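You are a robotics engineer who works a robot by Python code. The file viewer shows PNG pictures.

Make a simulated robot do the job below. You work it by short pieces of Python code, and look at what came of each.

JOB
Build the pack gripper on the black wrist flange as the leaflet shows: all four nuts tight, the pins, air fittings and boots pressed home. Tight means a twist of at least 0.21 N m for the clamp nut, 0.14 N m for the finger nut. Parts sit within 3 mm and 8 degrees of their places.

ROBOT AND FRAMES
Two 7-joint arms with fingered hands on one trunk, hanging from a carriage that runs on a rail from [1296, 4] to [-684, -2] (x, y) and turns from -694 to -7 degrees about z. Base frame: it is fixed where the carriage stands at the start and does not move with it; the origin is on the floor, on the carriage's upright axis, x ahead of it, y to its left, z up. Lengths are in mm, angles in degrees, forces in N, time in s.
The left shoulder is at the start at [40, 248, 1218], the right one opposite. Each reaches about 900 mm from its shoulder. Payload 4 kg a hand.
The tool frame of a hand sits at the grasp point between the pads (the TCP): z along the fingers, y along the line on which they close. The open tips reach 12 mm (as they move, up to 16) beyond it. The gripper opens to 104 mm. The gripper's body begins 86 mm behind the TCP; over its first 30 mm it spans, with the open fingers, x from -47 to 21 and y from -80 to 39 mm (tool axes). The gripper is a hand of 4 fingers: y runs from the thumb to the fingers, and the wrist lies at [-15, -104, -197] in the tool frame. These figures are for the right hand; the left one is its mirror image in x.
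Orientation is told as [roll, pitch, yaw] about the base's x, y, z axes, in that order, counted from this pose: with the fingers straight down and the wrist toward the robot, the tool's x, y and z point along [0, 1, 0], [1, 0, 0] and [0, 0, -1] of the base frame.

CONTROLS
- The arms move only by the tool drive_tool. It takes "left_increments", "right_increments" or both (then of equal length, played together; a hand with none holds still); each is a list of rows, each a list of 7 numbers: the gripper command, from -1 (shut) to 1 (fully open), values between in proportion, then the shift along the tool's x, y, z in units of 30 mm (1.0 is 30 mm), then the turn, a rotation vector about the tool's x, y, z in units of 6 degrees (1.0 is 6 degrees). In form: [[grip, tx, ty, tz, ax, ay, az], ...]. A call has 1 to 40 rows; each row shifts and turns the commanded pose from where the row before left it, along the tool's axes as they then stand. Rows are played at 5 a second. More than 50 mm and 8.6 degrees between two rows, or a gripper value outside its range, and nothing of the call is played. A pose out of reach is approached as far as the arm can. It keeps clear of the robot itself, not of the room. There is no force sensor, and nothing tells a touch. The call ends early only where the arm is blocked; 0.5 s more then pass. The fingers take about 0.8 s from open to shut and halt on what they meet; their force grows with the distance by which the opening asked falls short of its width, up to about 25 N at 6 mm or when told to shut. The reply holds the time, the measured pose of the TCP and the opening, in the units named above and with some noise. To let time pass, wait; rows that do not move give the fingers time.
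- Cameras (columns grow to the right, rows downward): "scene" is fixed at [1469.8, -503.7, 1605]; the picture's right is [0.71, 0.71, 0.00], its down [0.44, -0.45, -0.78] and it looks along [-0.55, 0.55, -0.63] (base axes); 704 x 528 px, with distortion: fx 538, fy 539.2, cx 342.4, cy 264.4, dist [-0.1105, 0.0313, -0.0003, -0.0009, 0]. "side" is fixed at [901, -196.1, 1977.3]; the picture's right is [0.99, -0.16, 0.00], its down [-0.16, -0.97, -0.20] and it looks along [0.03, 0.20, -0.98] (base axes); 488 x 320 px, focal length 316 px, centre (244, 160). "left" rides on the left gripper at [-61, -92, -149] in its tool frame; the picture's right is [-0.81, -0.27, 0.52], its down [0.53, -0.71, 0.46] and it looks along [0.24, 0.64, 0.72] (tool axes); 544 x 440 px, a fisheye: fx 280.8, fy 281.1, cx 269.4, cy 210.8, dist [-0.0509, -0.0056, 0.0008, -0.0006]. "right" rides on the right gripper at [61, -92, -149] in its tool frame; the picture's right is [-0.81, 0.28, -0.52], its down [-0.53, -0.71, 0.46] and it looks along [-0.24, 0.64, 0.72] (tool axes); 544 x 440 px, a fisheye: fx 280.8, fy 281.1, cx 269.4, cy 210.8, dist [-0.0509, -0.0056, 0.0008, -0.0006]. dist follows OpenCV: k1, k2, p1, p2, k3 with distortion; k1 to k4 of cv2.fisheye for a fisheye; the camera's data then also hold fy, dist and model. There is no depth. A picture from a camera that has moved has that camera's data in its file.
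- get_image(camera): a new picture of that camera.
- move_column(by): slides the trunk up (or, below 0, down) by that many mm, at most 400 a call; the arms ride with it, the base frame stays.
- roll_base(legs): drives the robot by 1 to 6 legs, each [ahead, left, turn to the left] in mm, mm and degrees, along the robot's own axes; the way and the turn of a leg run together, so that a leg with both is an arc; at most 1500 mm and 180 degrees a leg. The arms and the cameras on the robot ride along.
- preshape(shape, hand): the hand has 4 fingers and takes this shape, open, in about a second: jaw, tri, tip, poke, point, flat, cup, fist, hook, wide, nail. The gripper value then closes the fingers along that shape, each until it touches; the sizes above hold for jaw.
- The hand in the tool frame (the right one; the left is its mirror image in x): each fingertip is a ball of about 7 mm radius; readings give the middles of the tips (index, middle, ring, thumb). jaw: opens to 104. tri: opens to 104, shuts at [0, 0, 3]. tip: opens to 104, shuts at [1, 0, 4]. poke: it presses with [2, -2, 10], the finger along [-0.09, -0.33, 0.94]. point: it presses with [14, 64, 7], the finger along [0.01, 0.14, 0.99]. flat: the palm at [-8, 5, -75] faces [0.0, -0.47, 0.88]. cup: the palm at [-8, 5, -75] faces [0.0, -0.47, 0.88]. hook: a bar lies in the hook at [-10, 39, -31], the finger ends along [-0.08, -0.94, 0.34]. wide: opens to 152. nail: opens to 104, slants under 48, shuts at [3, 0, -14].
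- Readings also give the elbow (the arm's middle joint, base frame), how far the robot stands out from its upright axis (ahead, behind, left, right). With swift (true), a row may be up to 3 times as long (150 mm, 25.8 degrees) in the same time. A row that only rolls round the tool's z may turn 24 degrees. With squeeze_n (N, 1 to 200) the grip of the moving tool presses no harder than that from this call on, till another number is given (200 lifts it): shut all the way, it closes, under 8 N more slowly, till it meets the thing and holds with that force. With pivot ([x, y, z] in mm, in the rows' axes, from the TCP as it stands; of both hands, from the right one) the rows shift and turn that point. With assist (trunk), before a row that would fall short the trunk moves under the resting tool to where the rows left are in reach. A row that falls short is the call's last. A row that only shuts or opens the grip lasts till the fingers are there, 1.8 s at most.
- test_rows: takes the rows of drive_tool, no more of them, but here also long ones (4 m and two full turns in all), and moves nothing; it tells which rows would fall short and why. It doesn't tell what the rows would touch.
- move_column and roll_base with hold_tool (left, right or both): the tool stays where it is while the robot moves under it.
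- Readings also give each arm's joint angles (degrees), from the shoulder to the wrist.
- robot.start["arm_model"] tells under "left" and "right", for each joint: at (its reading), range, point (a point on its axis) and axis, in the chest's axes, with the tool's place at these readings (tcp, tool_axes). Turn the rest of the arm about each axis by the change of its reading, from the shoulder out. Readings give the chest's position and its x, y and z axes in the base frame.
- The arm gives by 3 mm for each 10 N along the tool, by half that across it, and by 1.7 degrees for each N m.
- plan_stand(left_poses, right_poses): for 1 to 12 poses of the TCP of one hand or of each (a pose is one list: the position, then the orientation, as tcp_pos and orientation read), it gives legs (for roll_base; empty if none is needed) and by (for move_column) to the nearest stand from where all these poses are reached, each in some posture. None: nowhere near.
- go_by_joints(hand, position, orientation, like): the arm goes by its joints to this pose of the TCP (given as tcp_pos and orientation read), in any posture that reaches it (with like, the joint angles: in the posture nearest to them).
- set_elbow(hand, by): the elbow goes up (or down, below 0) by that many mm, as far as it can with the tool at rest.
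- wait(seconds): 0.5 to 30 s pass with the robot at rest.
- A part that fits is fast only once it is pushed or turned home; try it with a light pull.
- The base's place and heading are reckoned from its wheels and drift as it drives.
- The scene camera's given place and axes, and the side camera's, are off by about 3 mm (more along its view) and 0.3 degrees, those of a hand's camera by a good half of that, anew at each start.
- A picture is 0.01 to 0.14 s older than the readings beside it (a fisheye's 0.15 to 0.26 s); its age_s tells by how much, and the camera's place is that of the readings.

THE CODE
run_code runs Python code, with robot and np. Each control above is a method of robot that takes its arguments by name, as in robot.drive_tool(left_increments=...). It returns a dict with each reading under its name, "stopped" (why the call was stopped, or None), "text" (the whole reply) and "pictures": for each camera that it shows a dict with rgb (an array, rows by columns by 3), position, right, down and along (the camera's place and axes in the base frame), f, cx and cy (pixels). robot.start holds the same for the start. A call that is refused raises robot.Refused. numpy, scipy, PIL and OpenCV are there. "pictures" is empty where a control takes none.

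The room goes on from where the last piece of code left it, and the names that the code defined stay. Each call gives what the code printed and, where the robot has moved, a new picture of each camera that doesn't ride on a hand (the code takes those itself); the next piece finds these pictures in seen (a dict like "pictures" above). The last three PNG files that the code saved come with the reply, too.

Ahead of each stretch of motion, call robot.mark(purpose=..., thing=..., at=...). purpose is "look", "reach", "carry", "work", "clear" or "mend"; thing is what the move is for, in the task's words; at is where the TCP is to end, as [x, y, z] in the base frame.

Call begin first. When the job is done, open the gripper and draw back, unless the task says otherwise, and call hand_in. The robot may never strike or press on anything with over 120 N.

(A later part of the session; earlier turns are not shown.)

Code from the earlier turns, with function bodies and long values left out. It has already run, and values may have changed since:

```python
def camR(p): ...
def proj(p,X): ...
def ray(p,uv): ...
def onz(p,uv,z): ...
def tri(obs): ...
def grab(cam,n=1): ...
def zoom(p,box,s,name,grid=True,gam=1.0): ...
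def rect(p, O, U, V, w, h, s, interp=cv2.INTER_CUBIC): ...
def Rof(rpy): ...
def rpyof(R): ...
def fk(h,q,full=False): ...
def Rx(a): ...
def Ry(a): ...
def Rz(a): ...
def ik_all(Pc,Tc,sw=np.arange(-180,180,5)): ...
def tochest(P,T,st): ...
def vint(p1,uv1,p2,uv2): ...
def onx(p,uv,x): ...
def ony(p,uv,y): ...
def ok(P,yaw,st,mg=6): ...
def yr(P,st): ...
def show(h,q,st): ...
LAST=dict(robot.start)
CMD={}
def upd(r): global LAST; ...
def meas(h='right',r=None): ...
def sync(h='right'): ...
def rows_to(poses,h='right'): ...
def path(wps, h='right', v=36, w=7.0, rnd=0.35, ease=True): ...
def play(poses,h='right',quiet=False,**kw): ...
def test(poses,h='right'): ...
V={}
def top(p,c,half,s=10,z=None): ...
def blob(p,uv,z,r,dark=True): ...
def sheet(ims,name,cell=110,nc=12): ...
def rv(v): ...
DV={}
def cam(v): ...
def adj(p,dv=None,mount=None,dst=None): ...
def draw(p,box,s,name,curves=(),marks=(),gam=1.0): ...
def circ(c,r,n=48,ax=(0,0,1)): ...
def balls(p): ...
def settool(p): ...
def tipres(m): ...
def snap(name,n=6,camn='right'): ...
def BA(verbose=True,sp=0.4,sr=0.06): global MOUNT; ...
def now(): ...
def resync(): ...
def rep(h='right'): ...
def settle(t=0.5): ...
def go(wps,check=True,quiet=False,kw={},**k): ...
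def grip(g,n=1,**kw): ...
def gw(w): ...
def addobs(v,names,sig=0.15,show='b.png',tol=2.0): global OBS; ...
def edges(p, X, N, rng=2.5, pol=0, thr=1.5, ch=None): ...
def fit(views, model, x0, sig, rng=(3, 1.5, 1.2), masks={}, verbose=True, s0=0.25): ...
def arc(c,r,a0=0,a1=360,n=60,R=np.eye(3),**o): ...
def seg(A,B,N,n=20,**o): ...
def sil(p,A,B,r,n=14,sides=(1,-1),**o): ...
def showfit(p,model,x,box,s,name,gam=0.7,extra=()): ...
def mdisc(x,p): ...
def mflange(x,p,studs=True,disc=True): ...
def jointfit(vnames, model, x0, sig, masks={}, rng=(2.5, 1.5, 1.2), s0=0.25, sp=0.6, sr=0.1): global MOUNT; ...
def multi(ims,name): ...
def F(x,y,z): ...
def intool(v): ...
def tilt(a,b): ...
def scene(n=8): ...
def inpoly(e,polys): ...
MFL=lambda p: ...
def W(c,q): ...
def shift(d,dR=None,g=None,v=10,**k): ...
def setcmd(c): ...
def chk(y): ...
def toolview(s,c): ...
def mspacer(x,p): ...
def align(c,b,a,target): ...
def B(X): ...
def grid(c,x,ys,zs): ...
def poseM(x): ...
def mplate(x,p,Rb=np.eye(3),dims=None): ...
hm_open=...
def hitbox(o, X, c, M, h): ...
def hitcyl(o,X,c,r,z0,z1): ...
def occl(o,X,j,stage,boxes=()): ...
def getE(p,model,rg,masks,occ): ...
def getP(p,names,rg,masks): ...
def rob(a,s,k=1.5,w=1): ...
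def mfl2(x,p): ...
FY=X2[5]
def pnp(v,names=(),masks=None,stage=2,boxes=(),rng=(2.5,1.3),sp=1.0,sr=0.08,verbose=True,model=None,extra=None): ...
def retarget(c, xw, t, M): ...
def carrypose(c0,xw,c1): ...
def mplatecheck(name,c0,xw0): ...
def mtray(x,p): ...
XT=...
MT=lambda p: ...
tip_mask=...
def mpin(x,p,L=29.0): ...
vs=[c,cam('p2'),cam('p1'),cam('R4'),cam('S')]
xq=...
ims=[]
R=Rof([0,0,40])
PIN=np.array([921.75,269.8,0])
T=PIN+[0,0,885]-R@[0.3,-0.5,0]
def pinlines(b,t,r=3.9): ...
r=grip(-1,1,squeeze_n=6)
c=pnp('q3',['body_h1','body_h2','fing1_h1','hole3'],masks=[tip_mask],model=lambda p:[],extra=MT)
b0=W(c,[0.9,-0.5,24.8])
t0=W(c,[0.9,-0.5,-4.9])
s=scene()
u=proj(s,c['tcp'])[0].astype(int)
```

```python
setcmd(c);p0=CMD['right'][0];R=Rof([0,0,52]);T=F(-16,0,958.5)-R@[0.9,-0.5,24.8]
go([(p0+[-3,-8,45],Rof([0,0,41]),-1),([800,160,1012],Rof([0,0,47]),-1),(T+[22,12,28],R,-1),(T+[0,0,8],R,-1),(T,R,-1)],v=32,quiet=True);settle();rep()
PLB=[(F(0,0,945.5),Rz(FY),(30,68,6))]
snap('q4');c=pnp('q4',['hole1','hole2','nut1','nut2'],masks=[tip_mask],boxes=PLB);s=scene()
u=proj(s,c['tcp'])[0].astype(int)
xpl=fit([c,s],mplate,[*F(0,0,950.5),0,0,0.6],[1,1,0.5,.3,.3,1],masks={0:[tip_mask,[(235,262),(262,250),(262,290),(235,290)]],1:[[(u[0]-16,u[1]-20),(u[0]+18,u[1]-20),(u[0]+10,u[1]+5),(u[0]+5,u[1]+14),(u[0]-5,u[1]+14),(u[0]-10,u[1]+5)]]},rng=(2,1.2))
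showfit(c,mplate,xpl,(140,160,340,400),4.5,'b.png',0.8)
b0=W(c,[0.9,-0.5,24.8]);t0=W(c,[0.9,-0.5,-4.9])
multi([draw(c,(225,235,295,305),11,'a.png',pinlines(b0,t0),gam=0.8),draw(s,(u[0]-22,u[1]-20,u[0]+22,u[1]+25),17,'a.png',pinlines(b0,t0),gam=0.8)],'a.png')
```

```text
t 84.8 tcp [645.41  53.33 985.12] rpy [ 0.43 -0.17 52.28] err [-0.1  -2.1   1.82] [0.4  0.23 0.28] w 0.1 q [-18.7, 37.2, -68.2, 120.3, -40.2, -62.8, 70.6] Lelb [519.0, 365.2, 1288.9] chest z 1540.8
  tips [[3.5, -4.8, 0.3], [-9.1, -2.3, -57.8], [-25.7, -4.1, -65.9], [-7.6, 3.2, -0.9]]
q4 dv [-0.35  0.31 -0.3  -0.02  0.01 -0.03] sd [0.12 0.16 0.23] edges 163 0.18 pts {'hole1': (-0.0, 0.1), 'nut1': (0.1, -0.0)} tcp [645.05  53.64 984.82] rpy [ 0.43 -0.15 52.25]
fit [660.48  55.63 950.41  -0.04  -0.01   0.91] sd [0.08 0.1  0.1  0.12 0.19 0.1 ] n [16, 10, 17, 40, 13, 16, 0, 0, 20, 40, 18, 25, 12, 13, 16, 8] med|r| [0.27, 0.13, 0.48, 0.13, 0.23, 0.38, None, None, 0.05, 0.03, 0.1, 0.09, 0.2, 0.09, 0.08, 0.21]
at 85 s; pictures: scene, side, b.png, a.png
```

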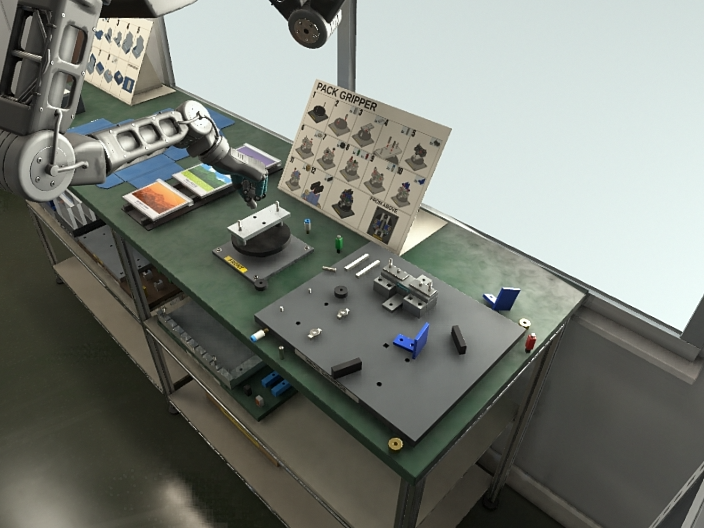

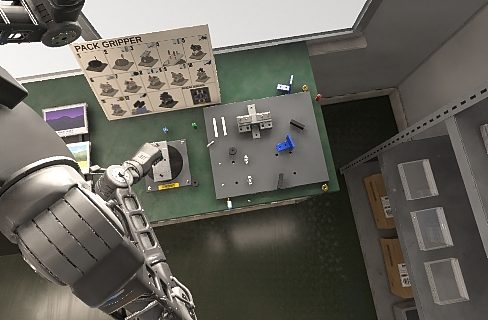

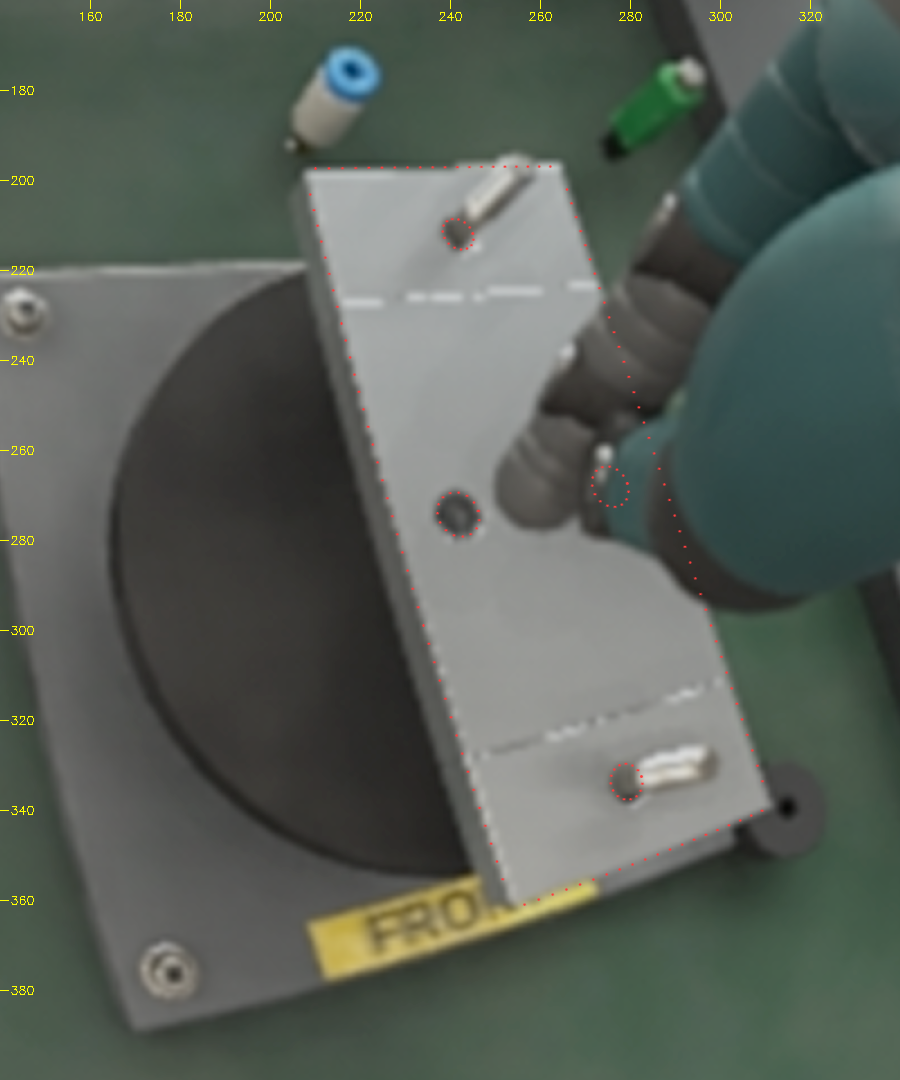

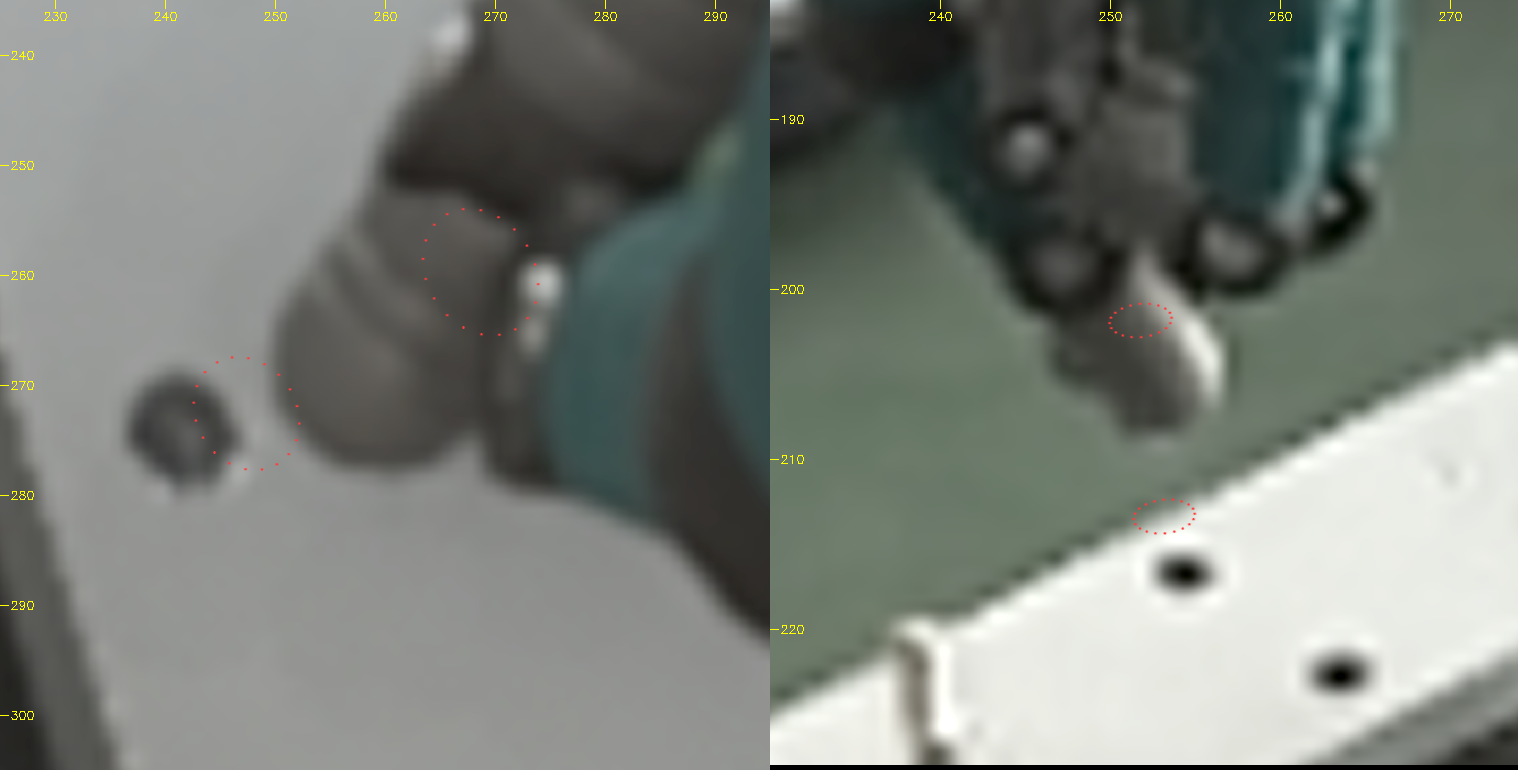

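```python
s=scene();d=adj(dict(grab('side',8),stand=0),DV['D'])
multi([zoom(s,(305,245,355,290),14,'a.png',gam=0.8),zoom(d,(190,120,235,165),14,'a.png',gam=0.8)],'a.png')
zoom(V['q4'],(0,0,544,440),2,'b.png',gam=0.8)
print(onz(s,(323.5,267),882),onz(s,(335.5,270),882))
```

```text
[816.05 100.01 882.  ] [841.34 111.09 882.  ]
at 85 s; pictures: a.png, b.png
```

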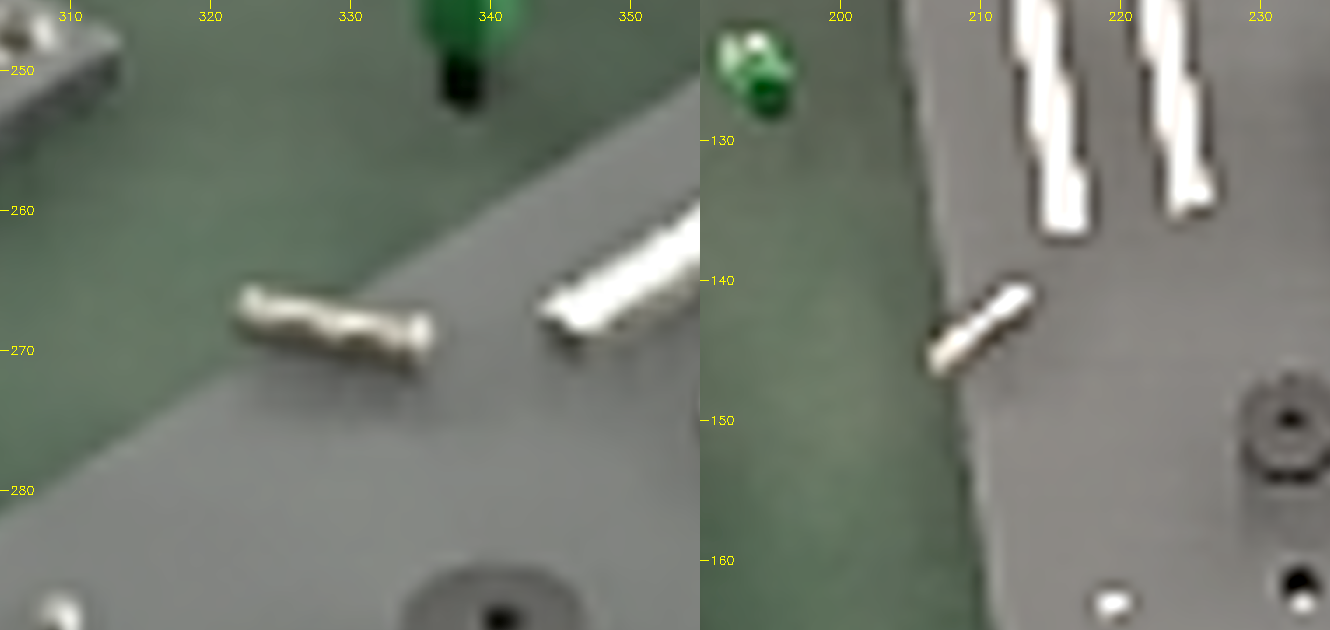

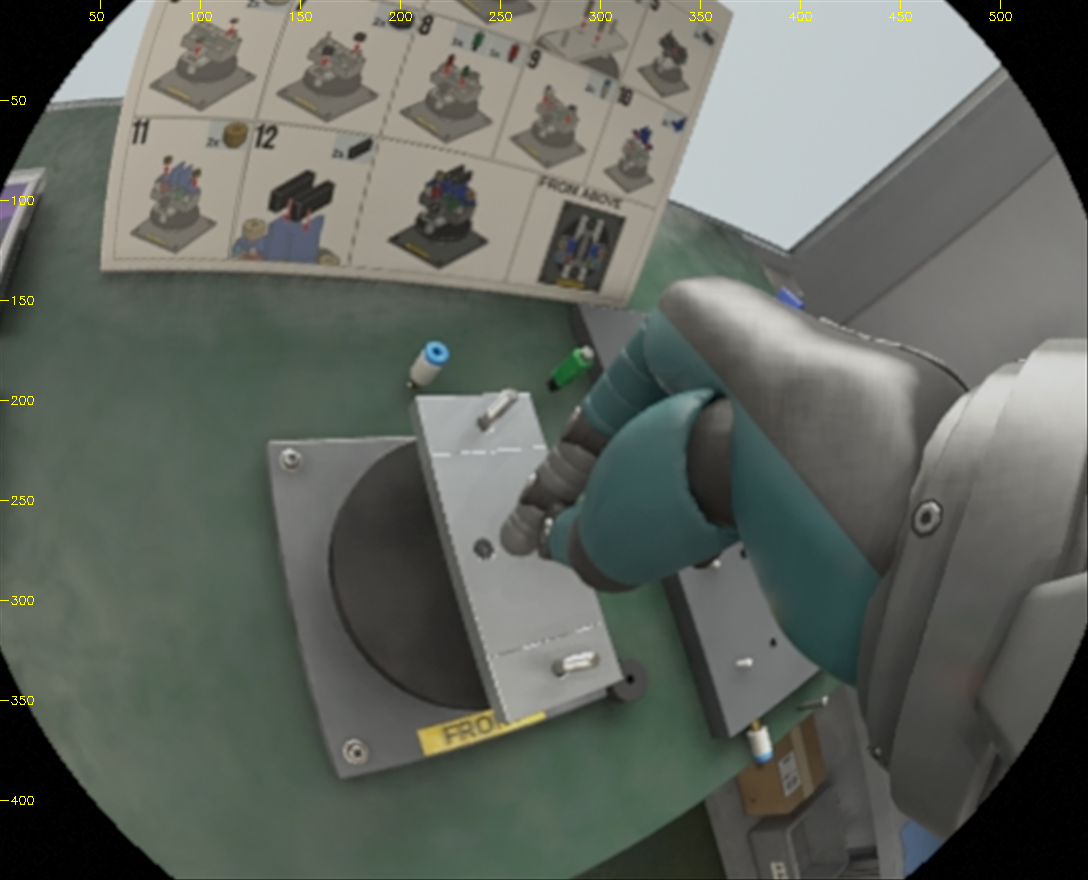

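```python
print(tri([(s,(322.6,266.6)),(d,(206.5,145.8))]),tri([(s,(335.3,269)),(d,(213,140.8))]))
settle(1.5);print(LAST['clock'])
def side(n=8): return adj(dict(grab('side',n),stand=0),DV['D'])
s=scene();d=side()
multi([zoom(s,(285,225,375,305),8,'a.png',gam=0.8),zoom(d,(170,100,250,180),8,'a.png',gam=0.8)],'a.png')
```

```text
(array([815.52,  97.83, 884.03]), [array([-0.,  0.]), array([ 0., -0.])]) (array([840.75, 111.77, 884.17]), [array([ 0.2, -0. ]), array([-0.1,  0.1])])
86.3
at 86 s; pictures: scene, side, a.png
```

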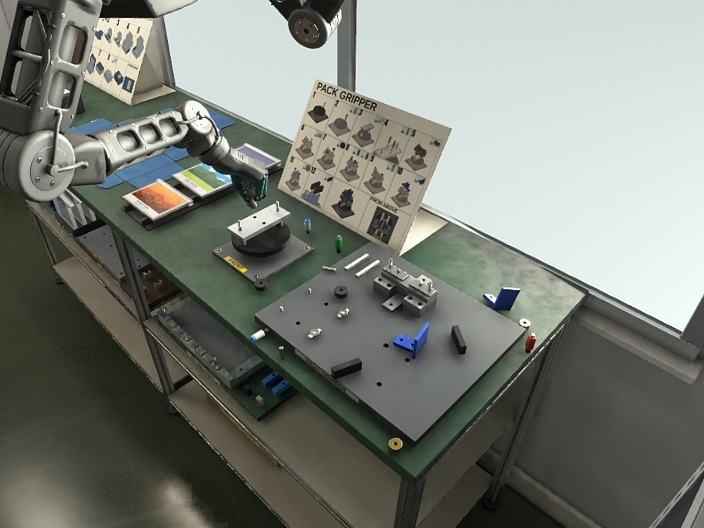

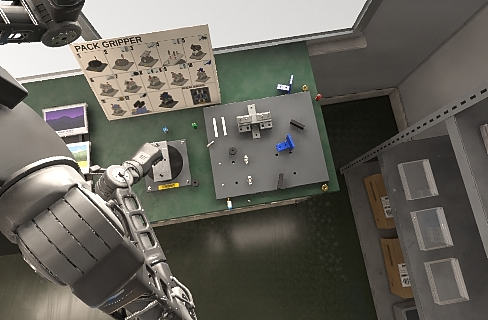

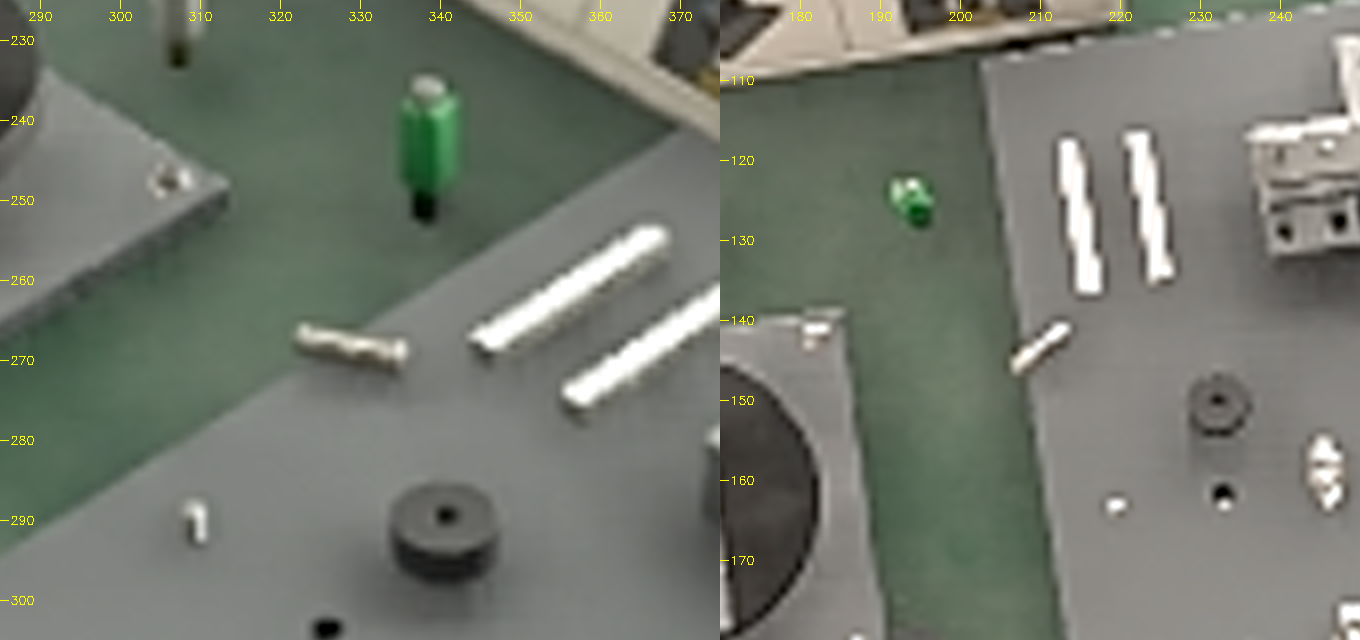

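```python
setcmd(c);p0=CMD['right'][0];R=Rof([0,0,45]);T=np.array([932.4,-115.9,915])
robot.mark(purpose='reach',thing='pin',at=[932.4,-115.9,885])
go([(p0+[15,-5,25],R,gw(12)),([780,-30,1005],R,gw(20)),(T+[-12,8,35],R,gw(18)),(T,R,gw(15))],v=38,quiet=True);settle();rep()
snap('q5');c=pnp('q5',['hole1','hole2','nut1','nut2','hole3','body_tabF'],masks=[tip_mask],boxes=PLB,extra=MT)
vs=[c,cam('R1'),cam('S'),cam('h1')]
xq=fit(vs,mpin,[932.4,-115.9,860.3,3.8,0,0,30],[2,2,0.01,0.2,0.01,0.01,0.2],masks={0:[[(246,272),(262,268),(262,300),(242,300)]]},rng=(2,1.2))
ims=[]
for p in vs:
    u=proj(p,[932.4,-115.9,875])[0].astype(int);ims.append(showfit(p,mpin,xq,(u[0]-18,u[1]-22,u[0]+18,u[1]+22),10,'a.png'))
multi(ims,'a.png');zoom(c,(0,0,544,440),2,'b.png',gam=0.8);
```

```text
t 89.6 tcp [ 931.79 -114.29  917.37] rpy [-0.43 -0.01 45.18] err [-0.61  1.61  2.37] [-0.3  -0.31  0.18] w 14.5 q [-16.9, 66.6, -47.7, 103.3, -29.1, -25.9, 93.2] Lelb [517.7, 364.6, 1286.6] chest z 1540.9
  tips [[0.3, 13.6, 4.1], [-8.8, -3.6, -47.2], [-24.7, -6.9, -54.8], [0.8, -14.4, 3.2]]
q5 dv [ 1.6  -1.6   0.83  0.03  0.01  0.02] sd [0.12 0.11 0.26] edges 129 0.16 pts {'hole1': (0.3, -0.1), 'hole2': (-0.1, 0.1), 'nut2': (0.1, 0.2), 'hole3': (-0.1, 0.4), 'body_tabF': (-0.0, 0.4)} tcp [ 933.39 -115.88  918.21] rpy [-0.4  -0.02 45.2 ]
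fit [ 932.86 -118.18  860.3     3.87   -0.     -0.     29.87] sd [0.2  0.1  0.01 0.08 0.01 0.01 0.16] n [13, 0, 9, 14, 4, 22, 14, 14, 24, 14, 0, 24] med|r| [0.14, None, 0.19, 0.13, 0.56, 0.6, 0.45, 0.06, 0.39, 0.14, None, 0.37]
at 90 s; pictures: scene, side, a.png, b.png
```

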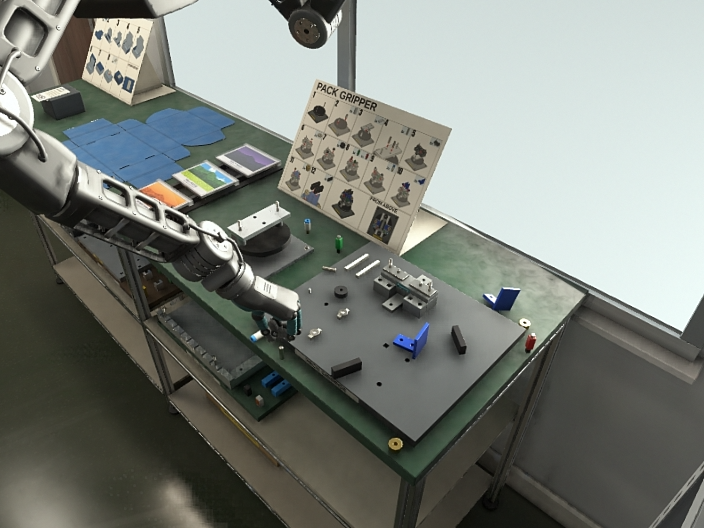

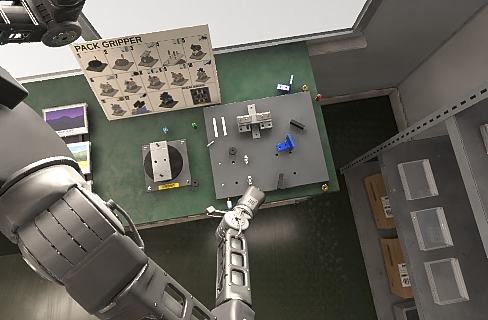

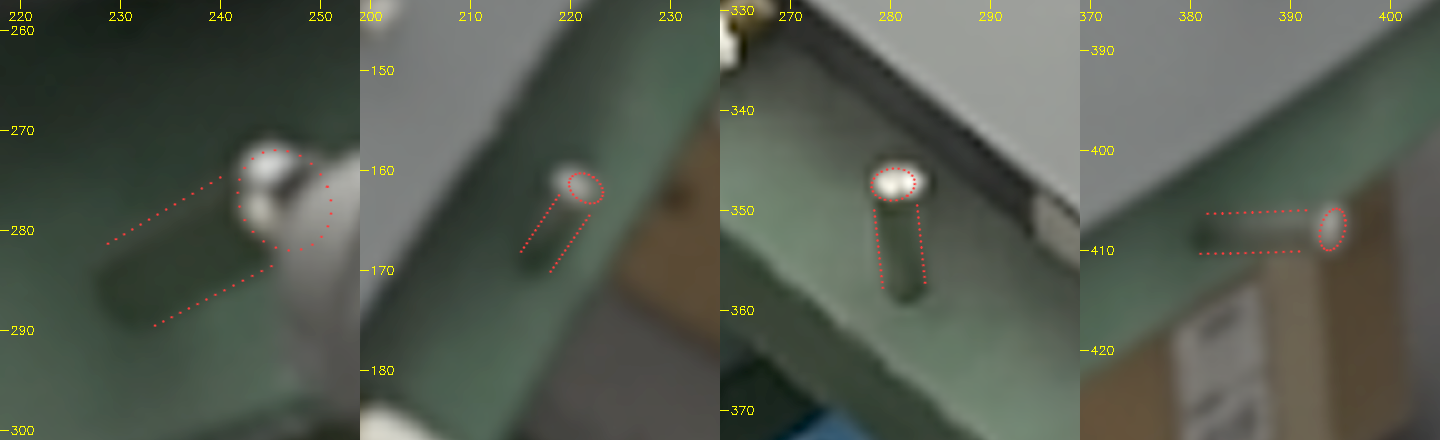

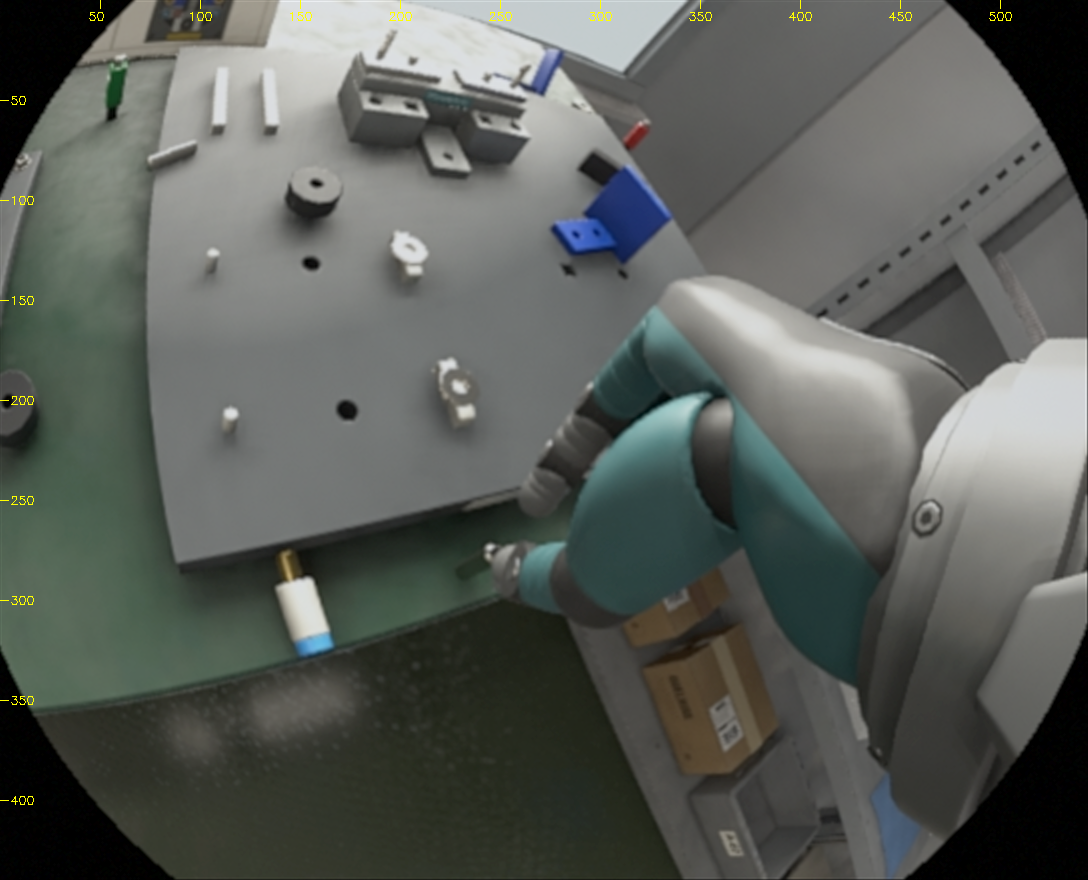

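```python
setcmd(c);R=Rof([0,0,45]);PIN=np.array([932.9,-118.0,0]);T=PIN+[0,0,885]-R@[0.6,-0.4,0]
go([(T+[0,0,18],R,gw(15)),(T,R,gw(15))],v=12,quiet=True);settle();rep()
snap('q6');c=pnp('q6',['hole1','hole2','nut1','nut2','hole3','body_tabF'],masks=[tip_mask],boxes=PLB,extra=MT)
print('pin in tool',c['R'].T@(PIN+[0,0,881.5]-c['tcp']))
s=scene();u=proj(s,c['tcp'])[0].astype(int)
multi([draw(c,(225,225,295,305),10,'a.png',pinlines(PIN+[0,0,860.3],PIN+[0,0,890])+balls(c)[::2],gam=0.7),draw(s,(u[0]-22,u[1]-25,u[0]+22,u[1]+20),16,'a.png',balls(dict(c,position=s['position']))[::2],gam=0.7)],'a.png')
```

```text
t 91.2 tcp [ 931.78 -118.6   883.52] rpy [ 0.16 -0.06 44.7 ] err [-1.83 -0.46 -1.48] [ 0.16  0.07 -0.3 ] w 14.5 q [-15.4, 61.3, -48.7, 95.7, -33.9, -22.5, 96.0] Lelb [517.7, 364.6, 1286.6] chest z 1541.2
  tips [[0.3, 13.6, 4.1], [-8.8, -3.6, -47.2], [-24.7, -6.9, -54.8], [0.8, -14.4, 3.2]]
q6 dv [1.26 0.4  0.54 0.03 0.03 0.02] sd [0.11 0.11 0.24] edges 117 0.11 pts {'hole1': (0.4, -0.2), 'hole2': (-0.0, 0.0), 'nut2': (0.1, 0.2), 'hole3': (-0.2, 0.4), 'body_tabF': (-0.0, 0.6)} tcp [ 933.04 -118.2   884.06] rpy [ 0.21 -0.06 44.72]
pin in tool [0.23 0.04 2.56]
at 91 s; pictures: scene, side, a.png
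```

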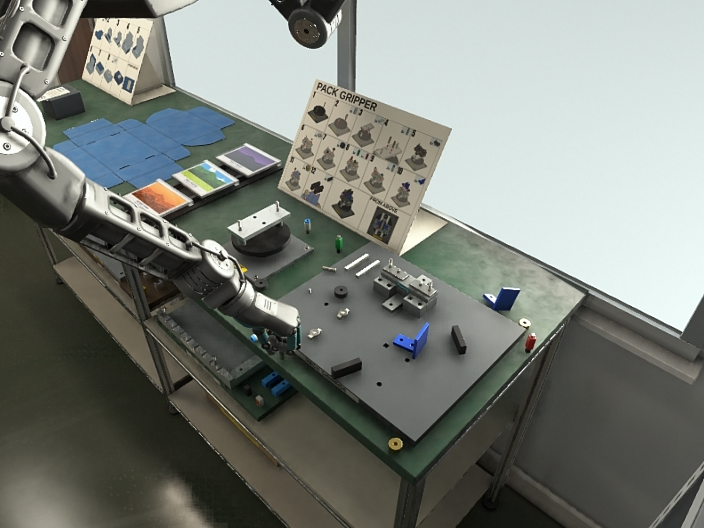

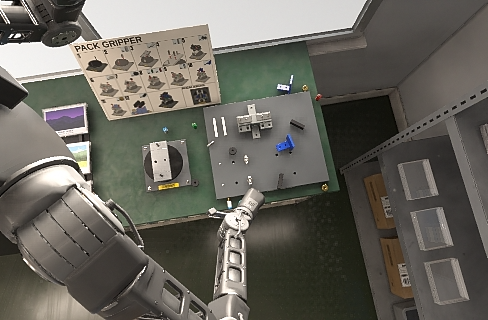

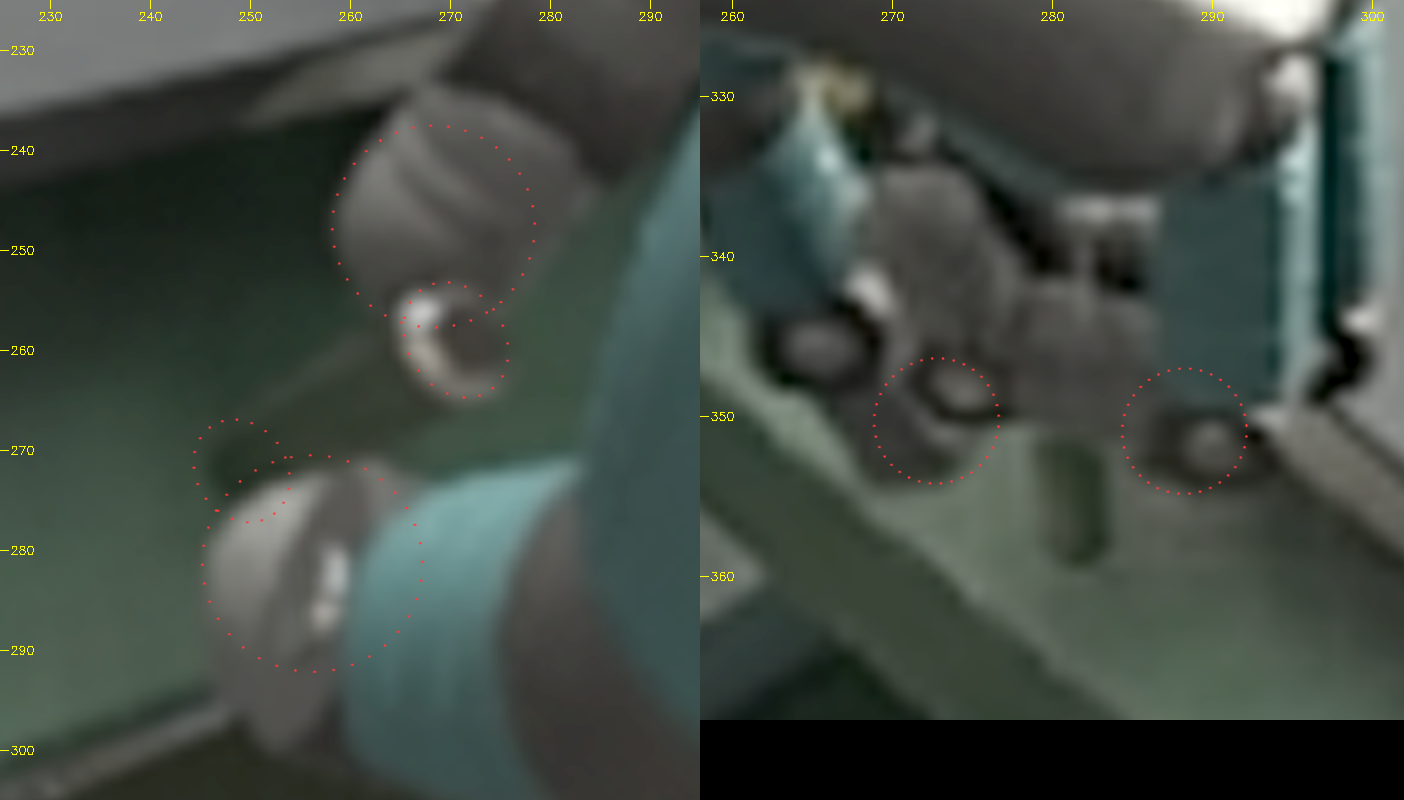

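```python
setcmd(c);r=grip(-1,1,squeeze_n=4);print(r['right_fingertips'],r['right_grip_width'],r['clock'])
for i in range(3):
    r=settle(0.7);print(r['right_fingertips'][0],r['right_fingertips'][3],r['right_grip_width'])
snap('q7');zoom(V['q7'],(225,225,295,305),10,'a.png',gam=0.7);
```

```text
[[1.2, 8.6, 5.2], [-9.4, -3.0, -49.6], [-25.4, -6.9, -58.0], [1.0, -10.0, 3.0]] 1.5 92.3
[1.2, 8.6, 5.2] [1.0, -10.0, 3.0] 1.4
[1.2, 8.6, 5.2] [1.0, -10.0, 3.0] 1.6
[1.2, 8.6, 5.2] [1.0, -10.0, 3.0] 1.6
at 94 s; pictures: scene, side, a.png
```

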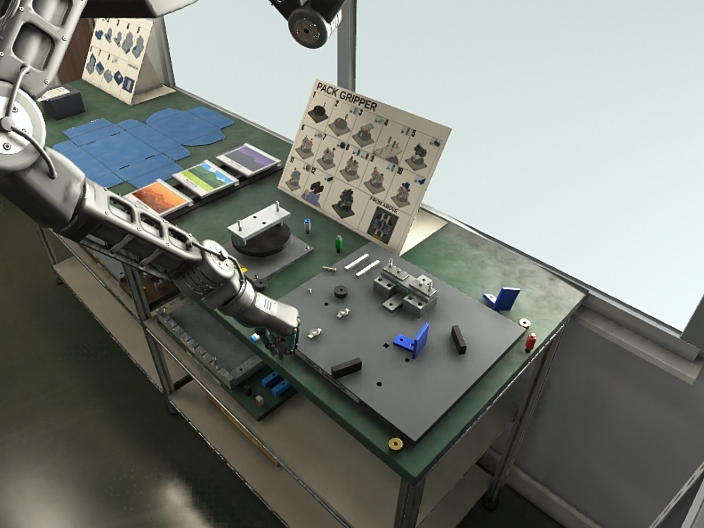

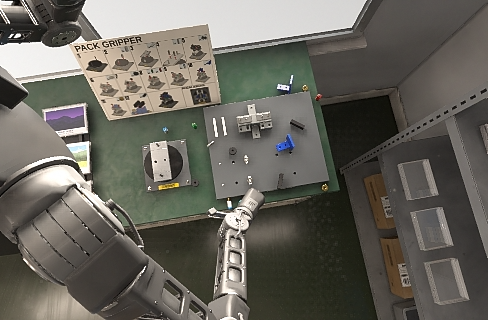

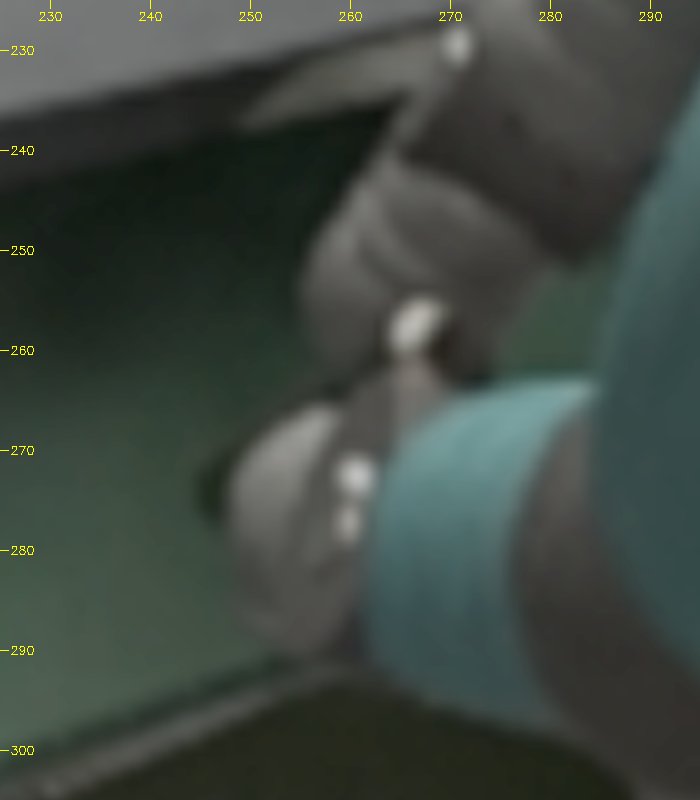

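```python
tp,Mp=poseM(xpl);HR=tp+Mp@[16.1,0,0];HL=tp+Mp@[-16.1,0,0];print(HR,HL)
robot.mark(purpose='carry',thing='pin',at=list(HR+[0,0,24]))
p0=CMD['right'][0];R=Rof([0,0,50]);T=HR+[0,0,8]-R@[0.8,-0.6,23.8]
go([(p0+[0,0,32],Rof([0,0,45]),-1),(p0+[-20,30,52],Rof([0,0,46]),-1)],v=12,quiet=True);print(LAST['right_fingertips'])
go([([790,0,990],R,-1),(T+[25,-12,14],R,-1),(T+[0,0,5],R,-1),(T,R,-1)],v=26,quiet=True);settle();rep()
snap('q8');c=pnp('q8',['hole1','hole2','nut1','nut2'],masks=[tip_mask],boxes=PLB);s=scene();u=proj(s,c['tcp'])[0].astype(int)
b0=W(c,[0.8,-0.6,23.8]);t0=W(c,[0.8,-0.6,-6]);
multi([draw(c,(225,235,295,305),11,'a.png',pinlines(b0,t0)+[(circ(HR,4,20),(0,255,0))],gam=0.8),draw(s,(u[0]-22,u[1]-20,u[0]+22,u[1]+25),17,'a.png',pinlines(b0,t0)+[(circ(HR,4,20),(0,255,0))],gam=0.8)],'a.png')
```

```text
[676.58  55.89 950.41] [644.38  55.38 950.4 ]
[[1.2, 8.6, 5.2], [-7.9, -3.1, -54.9], [-25.0, -5.3, -62.0], [1.0, -10.0, 3.0]]
t 100.0 tcp [676.95  56.14 982.38] rpy [ 0.02 -0.07 49.93] err [-0.63  0.31  0.17] [ 0.07 -0.03 -0.07] w 1.6 q [-15.9, 38.7, -66.5, 120.4, -36.2, -63.0, 71.3] Lelb [517.7, 364.6, 1286.6] chest z 1540.9
  tips [[1.2, 8.6, 5.2], [-7.9, -3.1, -54.9], [-25.0, -5.3, -62.0], [1.0, -10.0, 3.0]]
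q8 dv [ 1.36  0.24 -0.84 -0.02  0.01 -0.  ] sd [0.12 0.16 0.21] edges 128 0.16 pts {'hole1': (-0.0, 0.1), 'nut1': (0.1, -0.1)} tcp [678.31  56.39 981.54] rpy [ 0.01 -0.04 49.93]
at 100 s; pictures: scene, side, a.png
```

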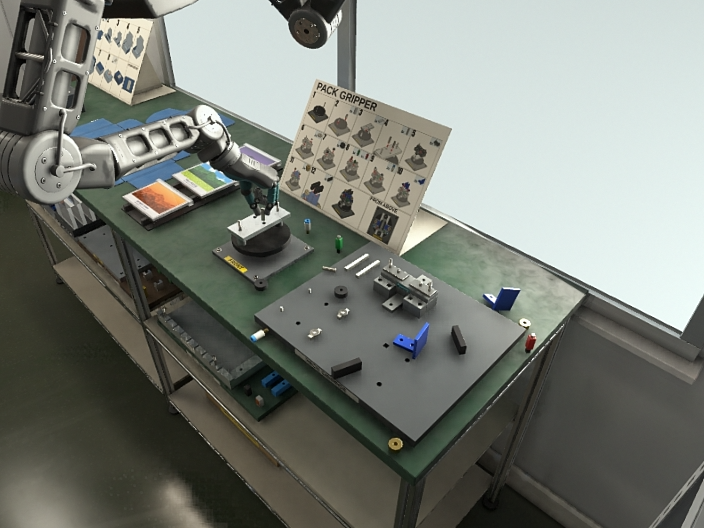

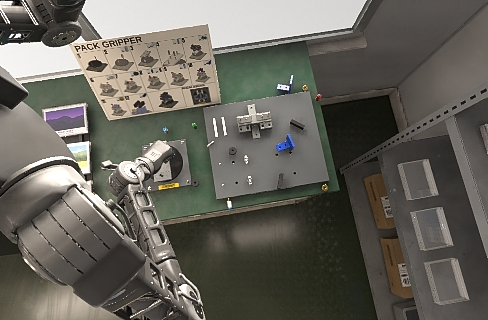

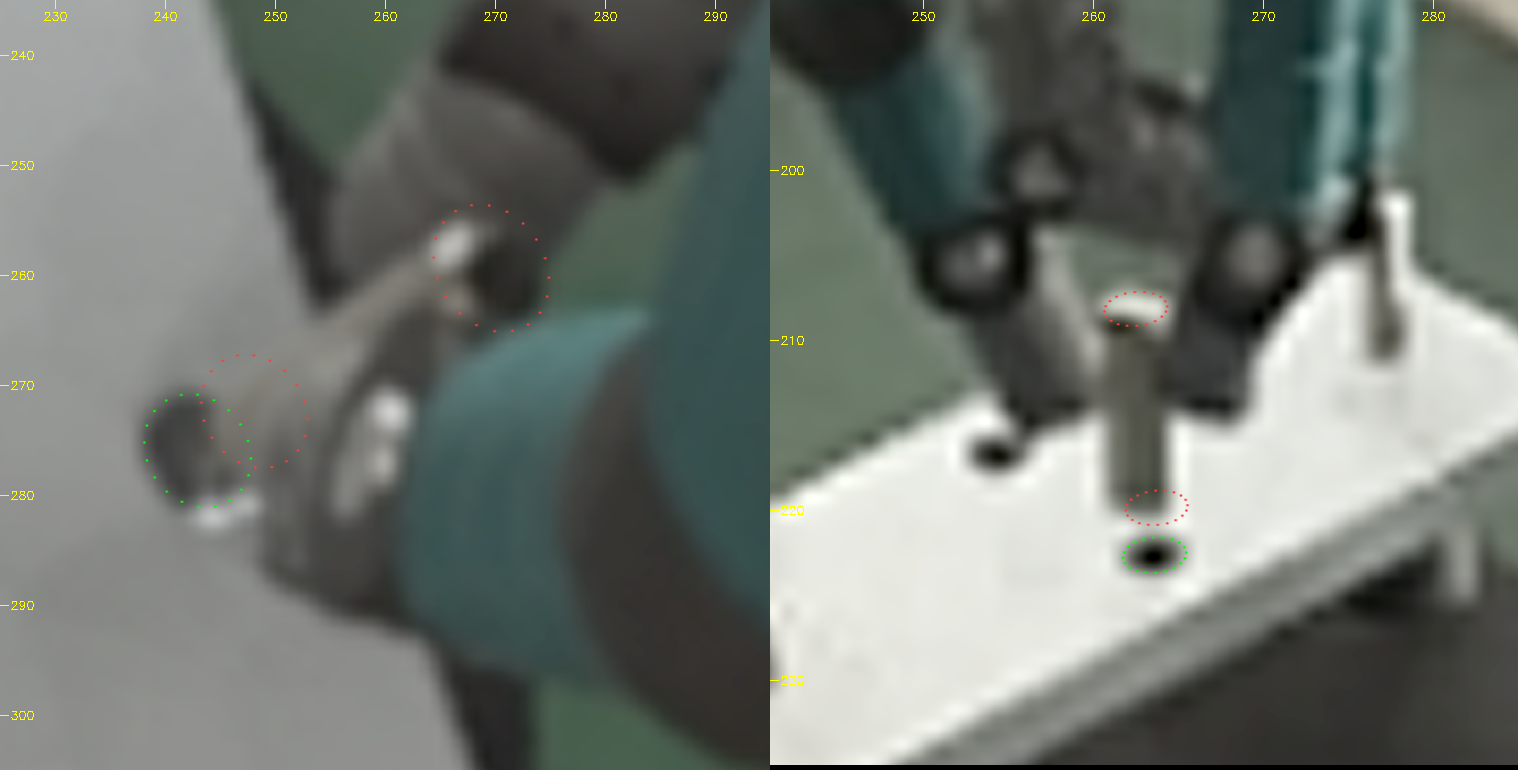

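```python
def mpinH(x,p):
    t=np.array(x[:3]);M=tilt(x[3],x[4]);a=-M[:,2];b=t+29.9*a
    if 'tcp' in p:
        v=M.T@(p['position']-b);az=np.degrees(np.arctan2(v[1],v[0]))
        return sil(p,t+3*a,t+27*a,3.85,20)+[arc(t,2.6,0,360,24,M,pol=1,thr=6),arc(b-2.2*a,3.85,az-70,az+70,14,M,thr=6)]
    return sil(p,t+15*a,t+27*a,3.85,12,pol=1)+[arc(t+0.8*a,3.4,0,360,24,M,pol=-1,thr=6)]
x0=[*t0,-3,3,]
thm=[(248,290),(249,276),(254,268),(263,261),(268,265),(290,262),(290,300)]
xh=fit([c,s],mpinH,x0,[2,2,0.7,5,5],masks={0:[thm]},rng=(2,1.2,1.0))
def pinends(x): t=np.array(x[:3]);a=-tilt(x[3],x[4])[:,2];return t,t+29.9*a,a
t_,b_,a_=pinends(xh);print('bottom-hole',b_-HR,'in tool',c['R'].T@(t_-c['tcp']),c['R'].T@(b_-c['tcp']))
multi([showfit(c,mpinH,xh,(230,245,285,295),14,'a.png',0.8),showfit(s,mpinH,xh,(u[0]-15,u[1]-12,u[0]+15,u[1]+18),23,'a.png',0.8)],'a.png')
```

```text
fit [677.19  55.57 988.49  -1.32   2.97] sd [0.23 0.16 0.28 0.69 0.51] n [13, 0, 20, 8, 12, 12, 24] med|r| [0.13, None, 0.23, 0.14, 0.07, 0.13, 0.41]
bottom-hole [-0.94 -1.01  8.23] in tool [ 0.33 -1.33 -6.94] [ 1.07 -2.88 22.91]
at 100 s; pictures: a.png
```

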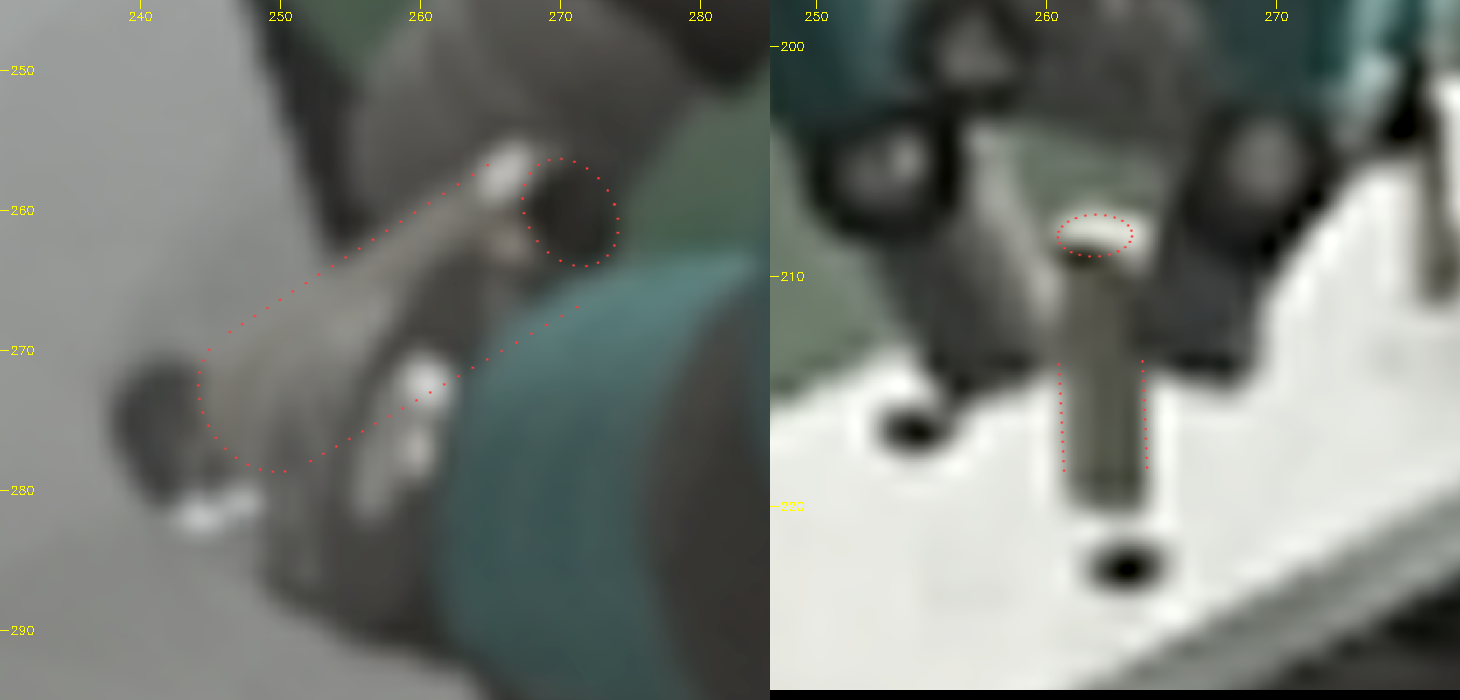

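```python
hb=c['R'].T@(b_-c['tcp']);ha=c['R'].T@a_;ht=c['R'].T@(t_-c['tcp'])
setcmd(c);T,R=align(c,hb,ha,HR+[0,0,2]);go([(T,R,-1)],v=4,w=2,quiet=True,check=False);settle();print(LAST['right_fingertips'])
def pincheck(name,H):
    snap(name);c=pnp(name,['hole1','hole2','nut1','nut2'],masks=[tip_mask],boxes=PLB);s=scene();u=proj(s,c['tcp'])[0].astype(int)
    a=c['R']@ha;x0=[*W(c,ht),np.degrees(a[1]),-np.degrees(a[0])]
    xh=fit([c,s],mpinH,x0,[1,1,0.7,2,2],masks={0:[thm]},rng=(1.5,1.0));t_,b_,a_=pinends(xh);print('pred bottom-hole',W(c,hb)-H,'fit',b_-H,'top',t_)
    multi([draw(c,(230,245,285,295),14,'a.png',[q[0] for q in mpinH(xh,c)]+[(circ(H,4,20),(0,255,0))],gam=0.8),draw(s,(u[0]-15,u[1]-12,u[0]+15,u[1]+18),23,'a.png',[q[0] for q in mpinH(xh,s)]+[(circ(H,4,20),(0,255,0))],gam=0.8)],'a.png');return c,xh
c,xh=pincheck('q9',HR)
```

```text
[[1.2, 8.6, 5.2], [-7.9, -3.1, -54.9], [-25.0, -5.3, -62.0], [1.0, -10.0, 3.0]]
q9 dv [ 0.56  0.39 -0.67 -0.01  0.01  0.09] sd [0.11 0.15 0.2 ] edges 132 0.17 pts {'hole1': (-0.1, -0.1), 'nut1': (-0.0, -0.1)} tcp [677.32  56.23 975.75] rpy [-1.41 -2.73 49.96]
fit [675.89  55.25 982.52  -0.68   0.55] sd [0.24 0.15 0.28 0.64 0.5 ] n [14, 0, 22, 10, 12, 12, 19] med|r| [0.28, None, 0.22, 0.23, 0.1, 0.1, 0.39]
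pred bottom-hole [-0.79 -0.7   2.31] fit [-0.98 -0.99  2.22] top [675.89  55.25 982.52]
at 101 s; pictures: scene, side, a.png
```

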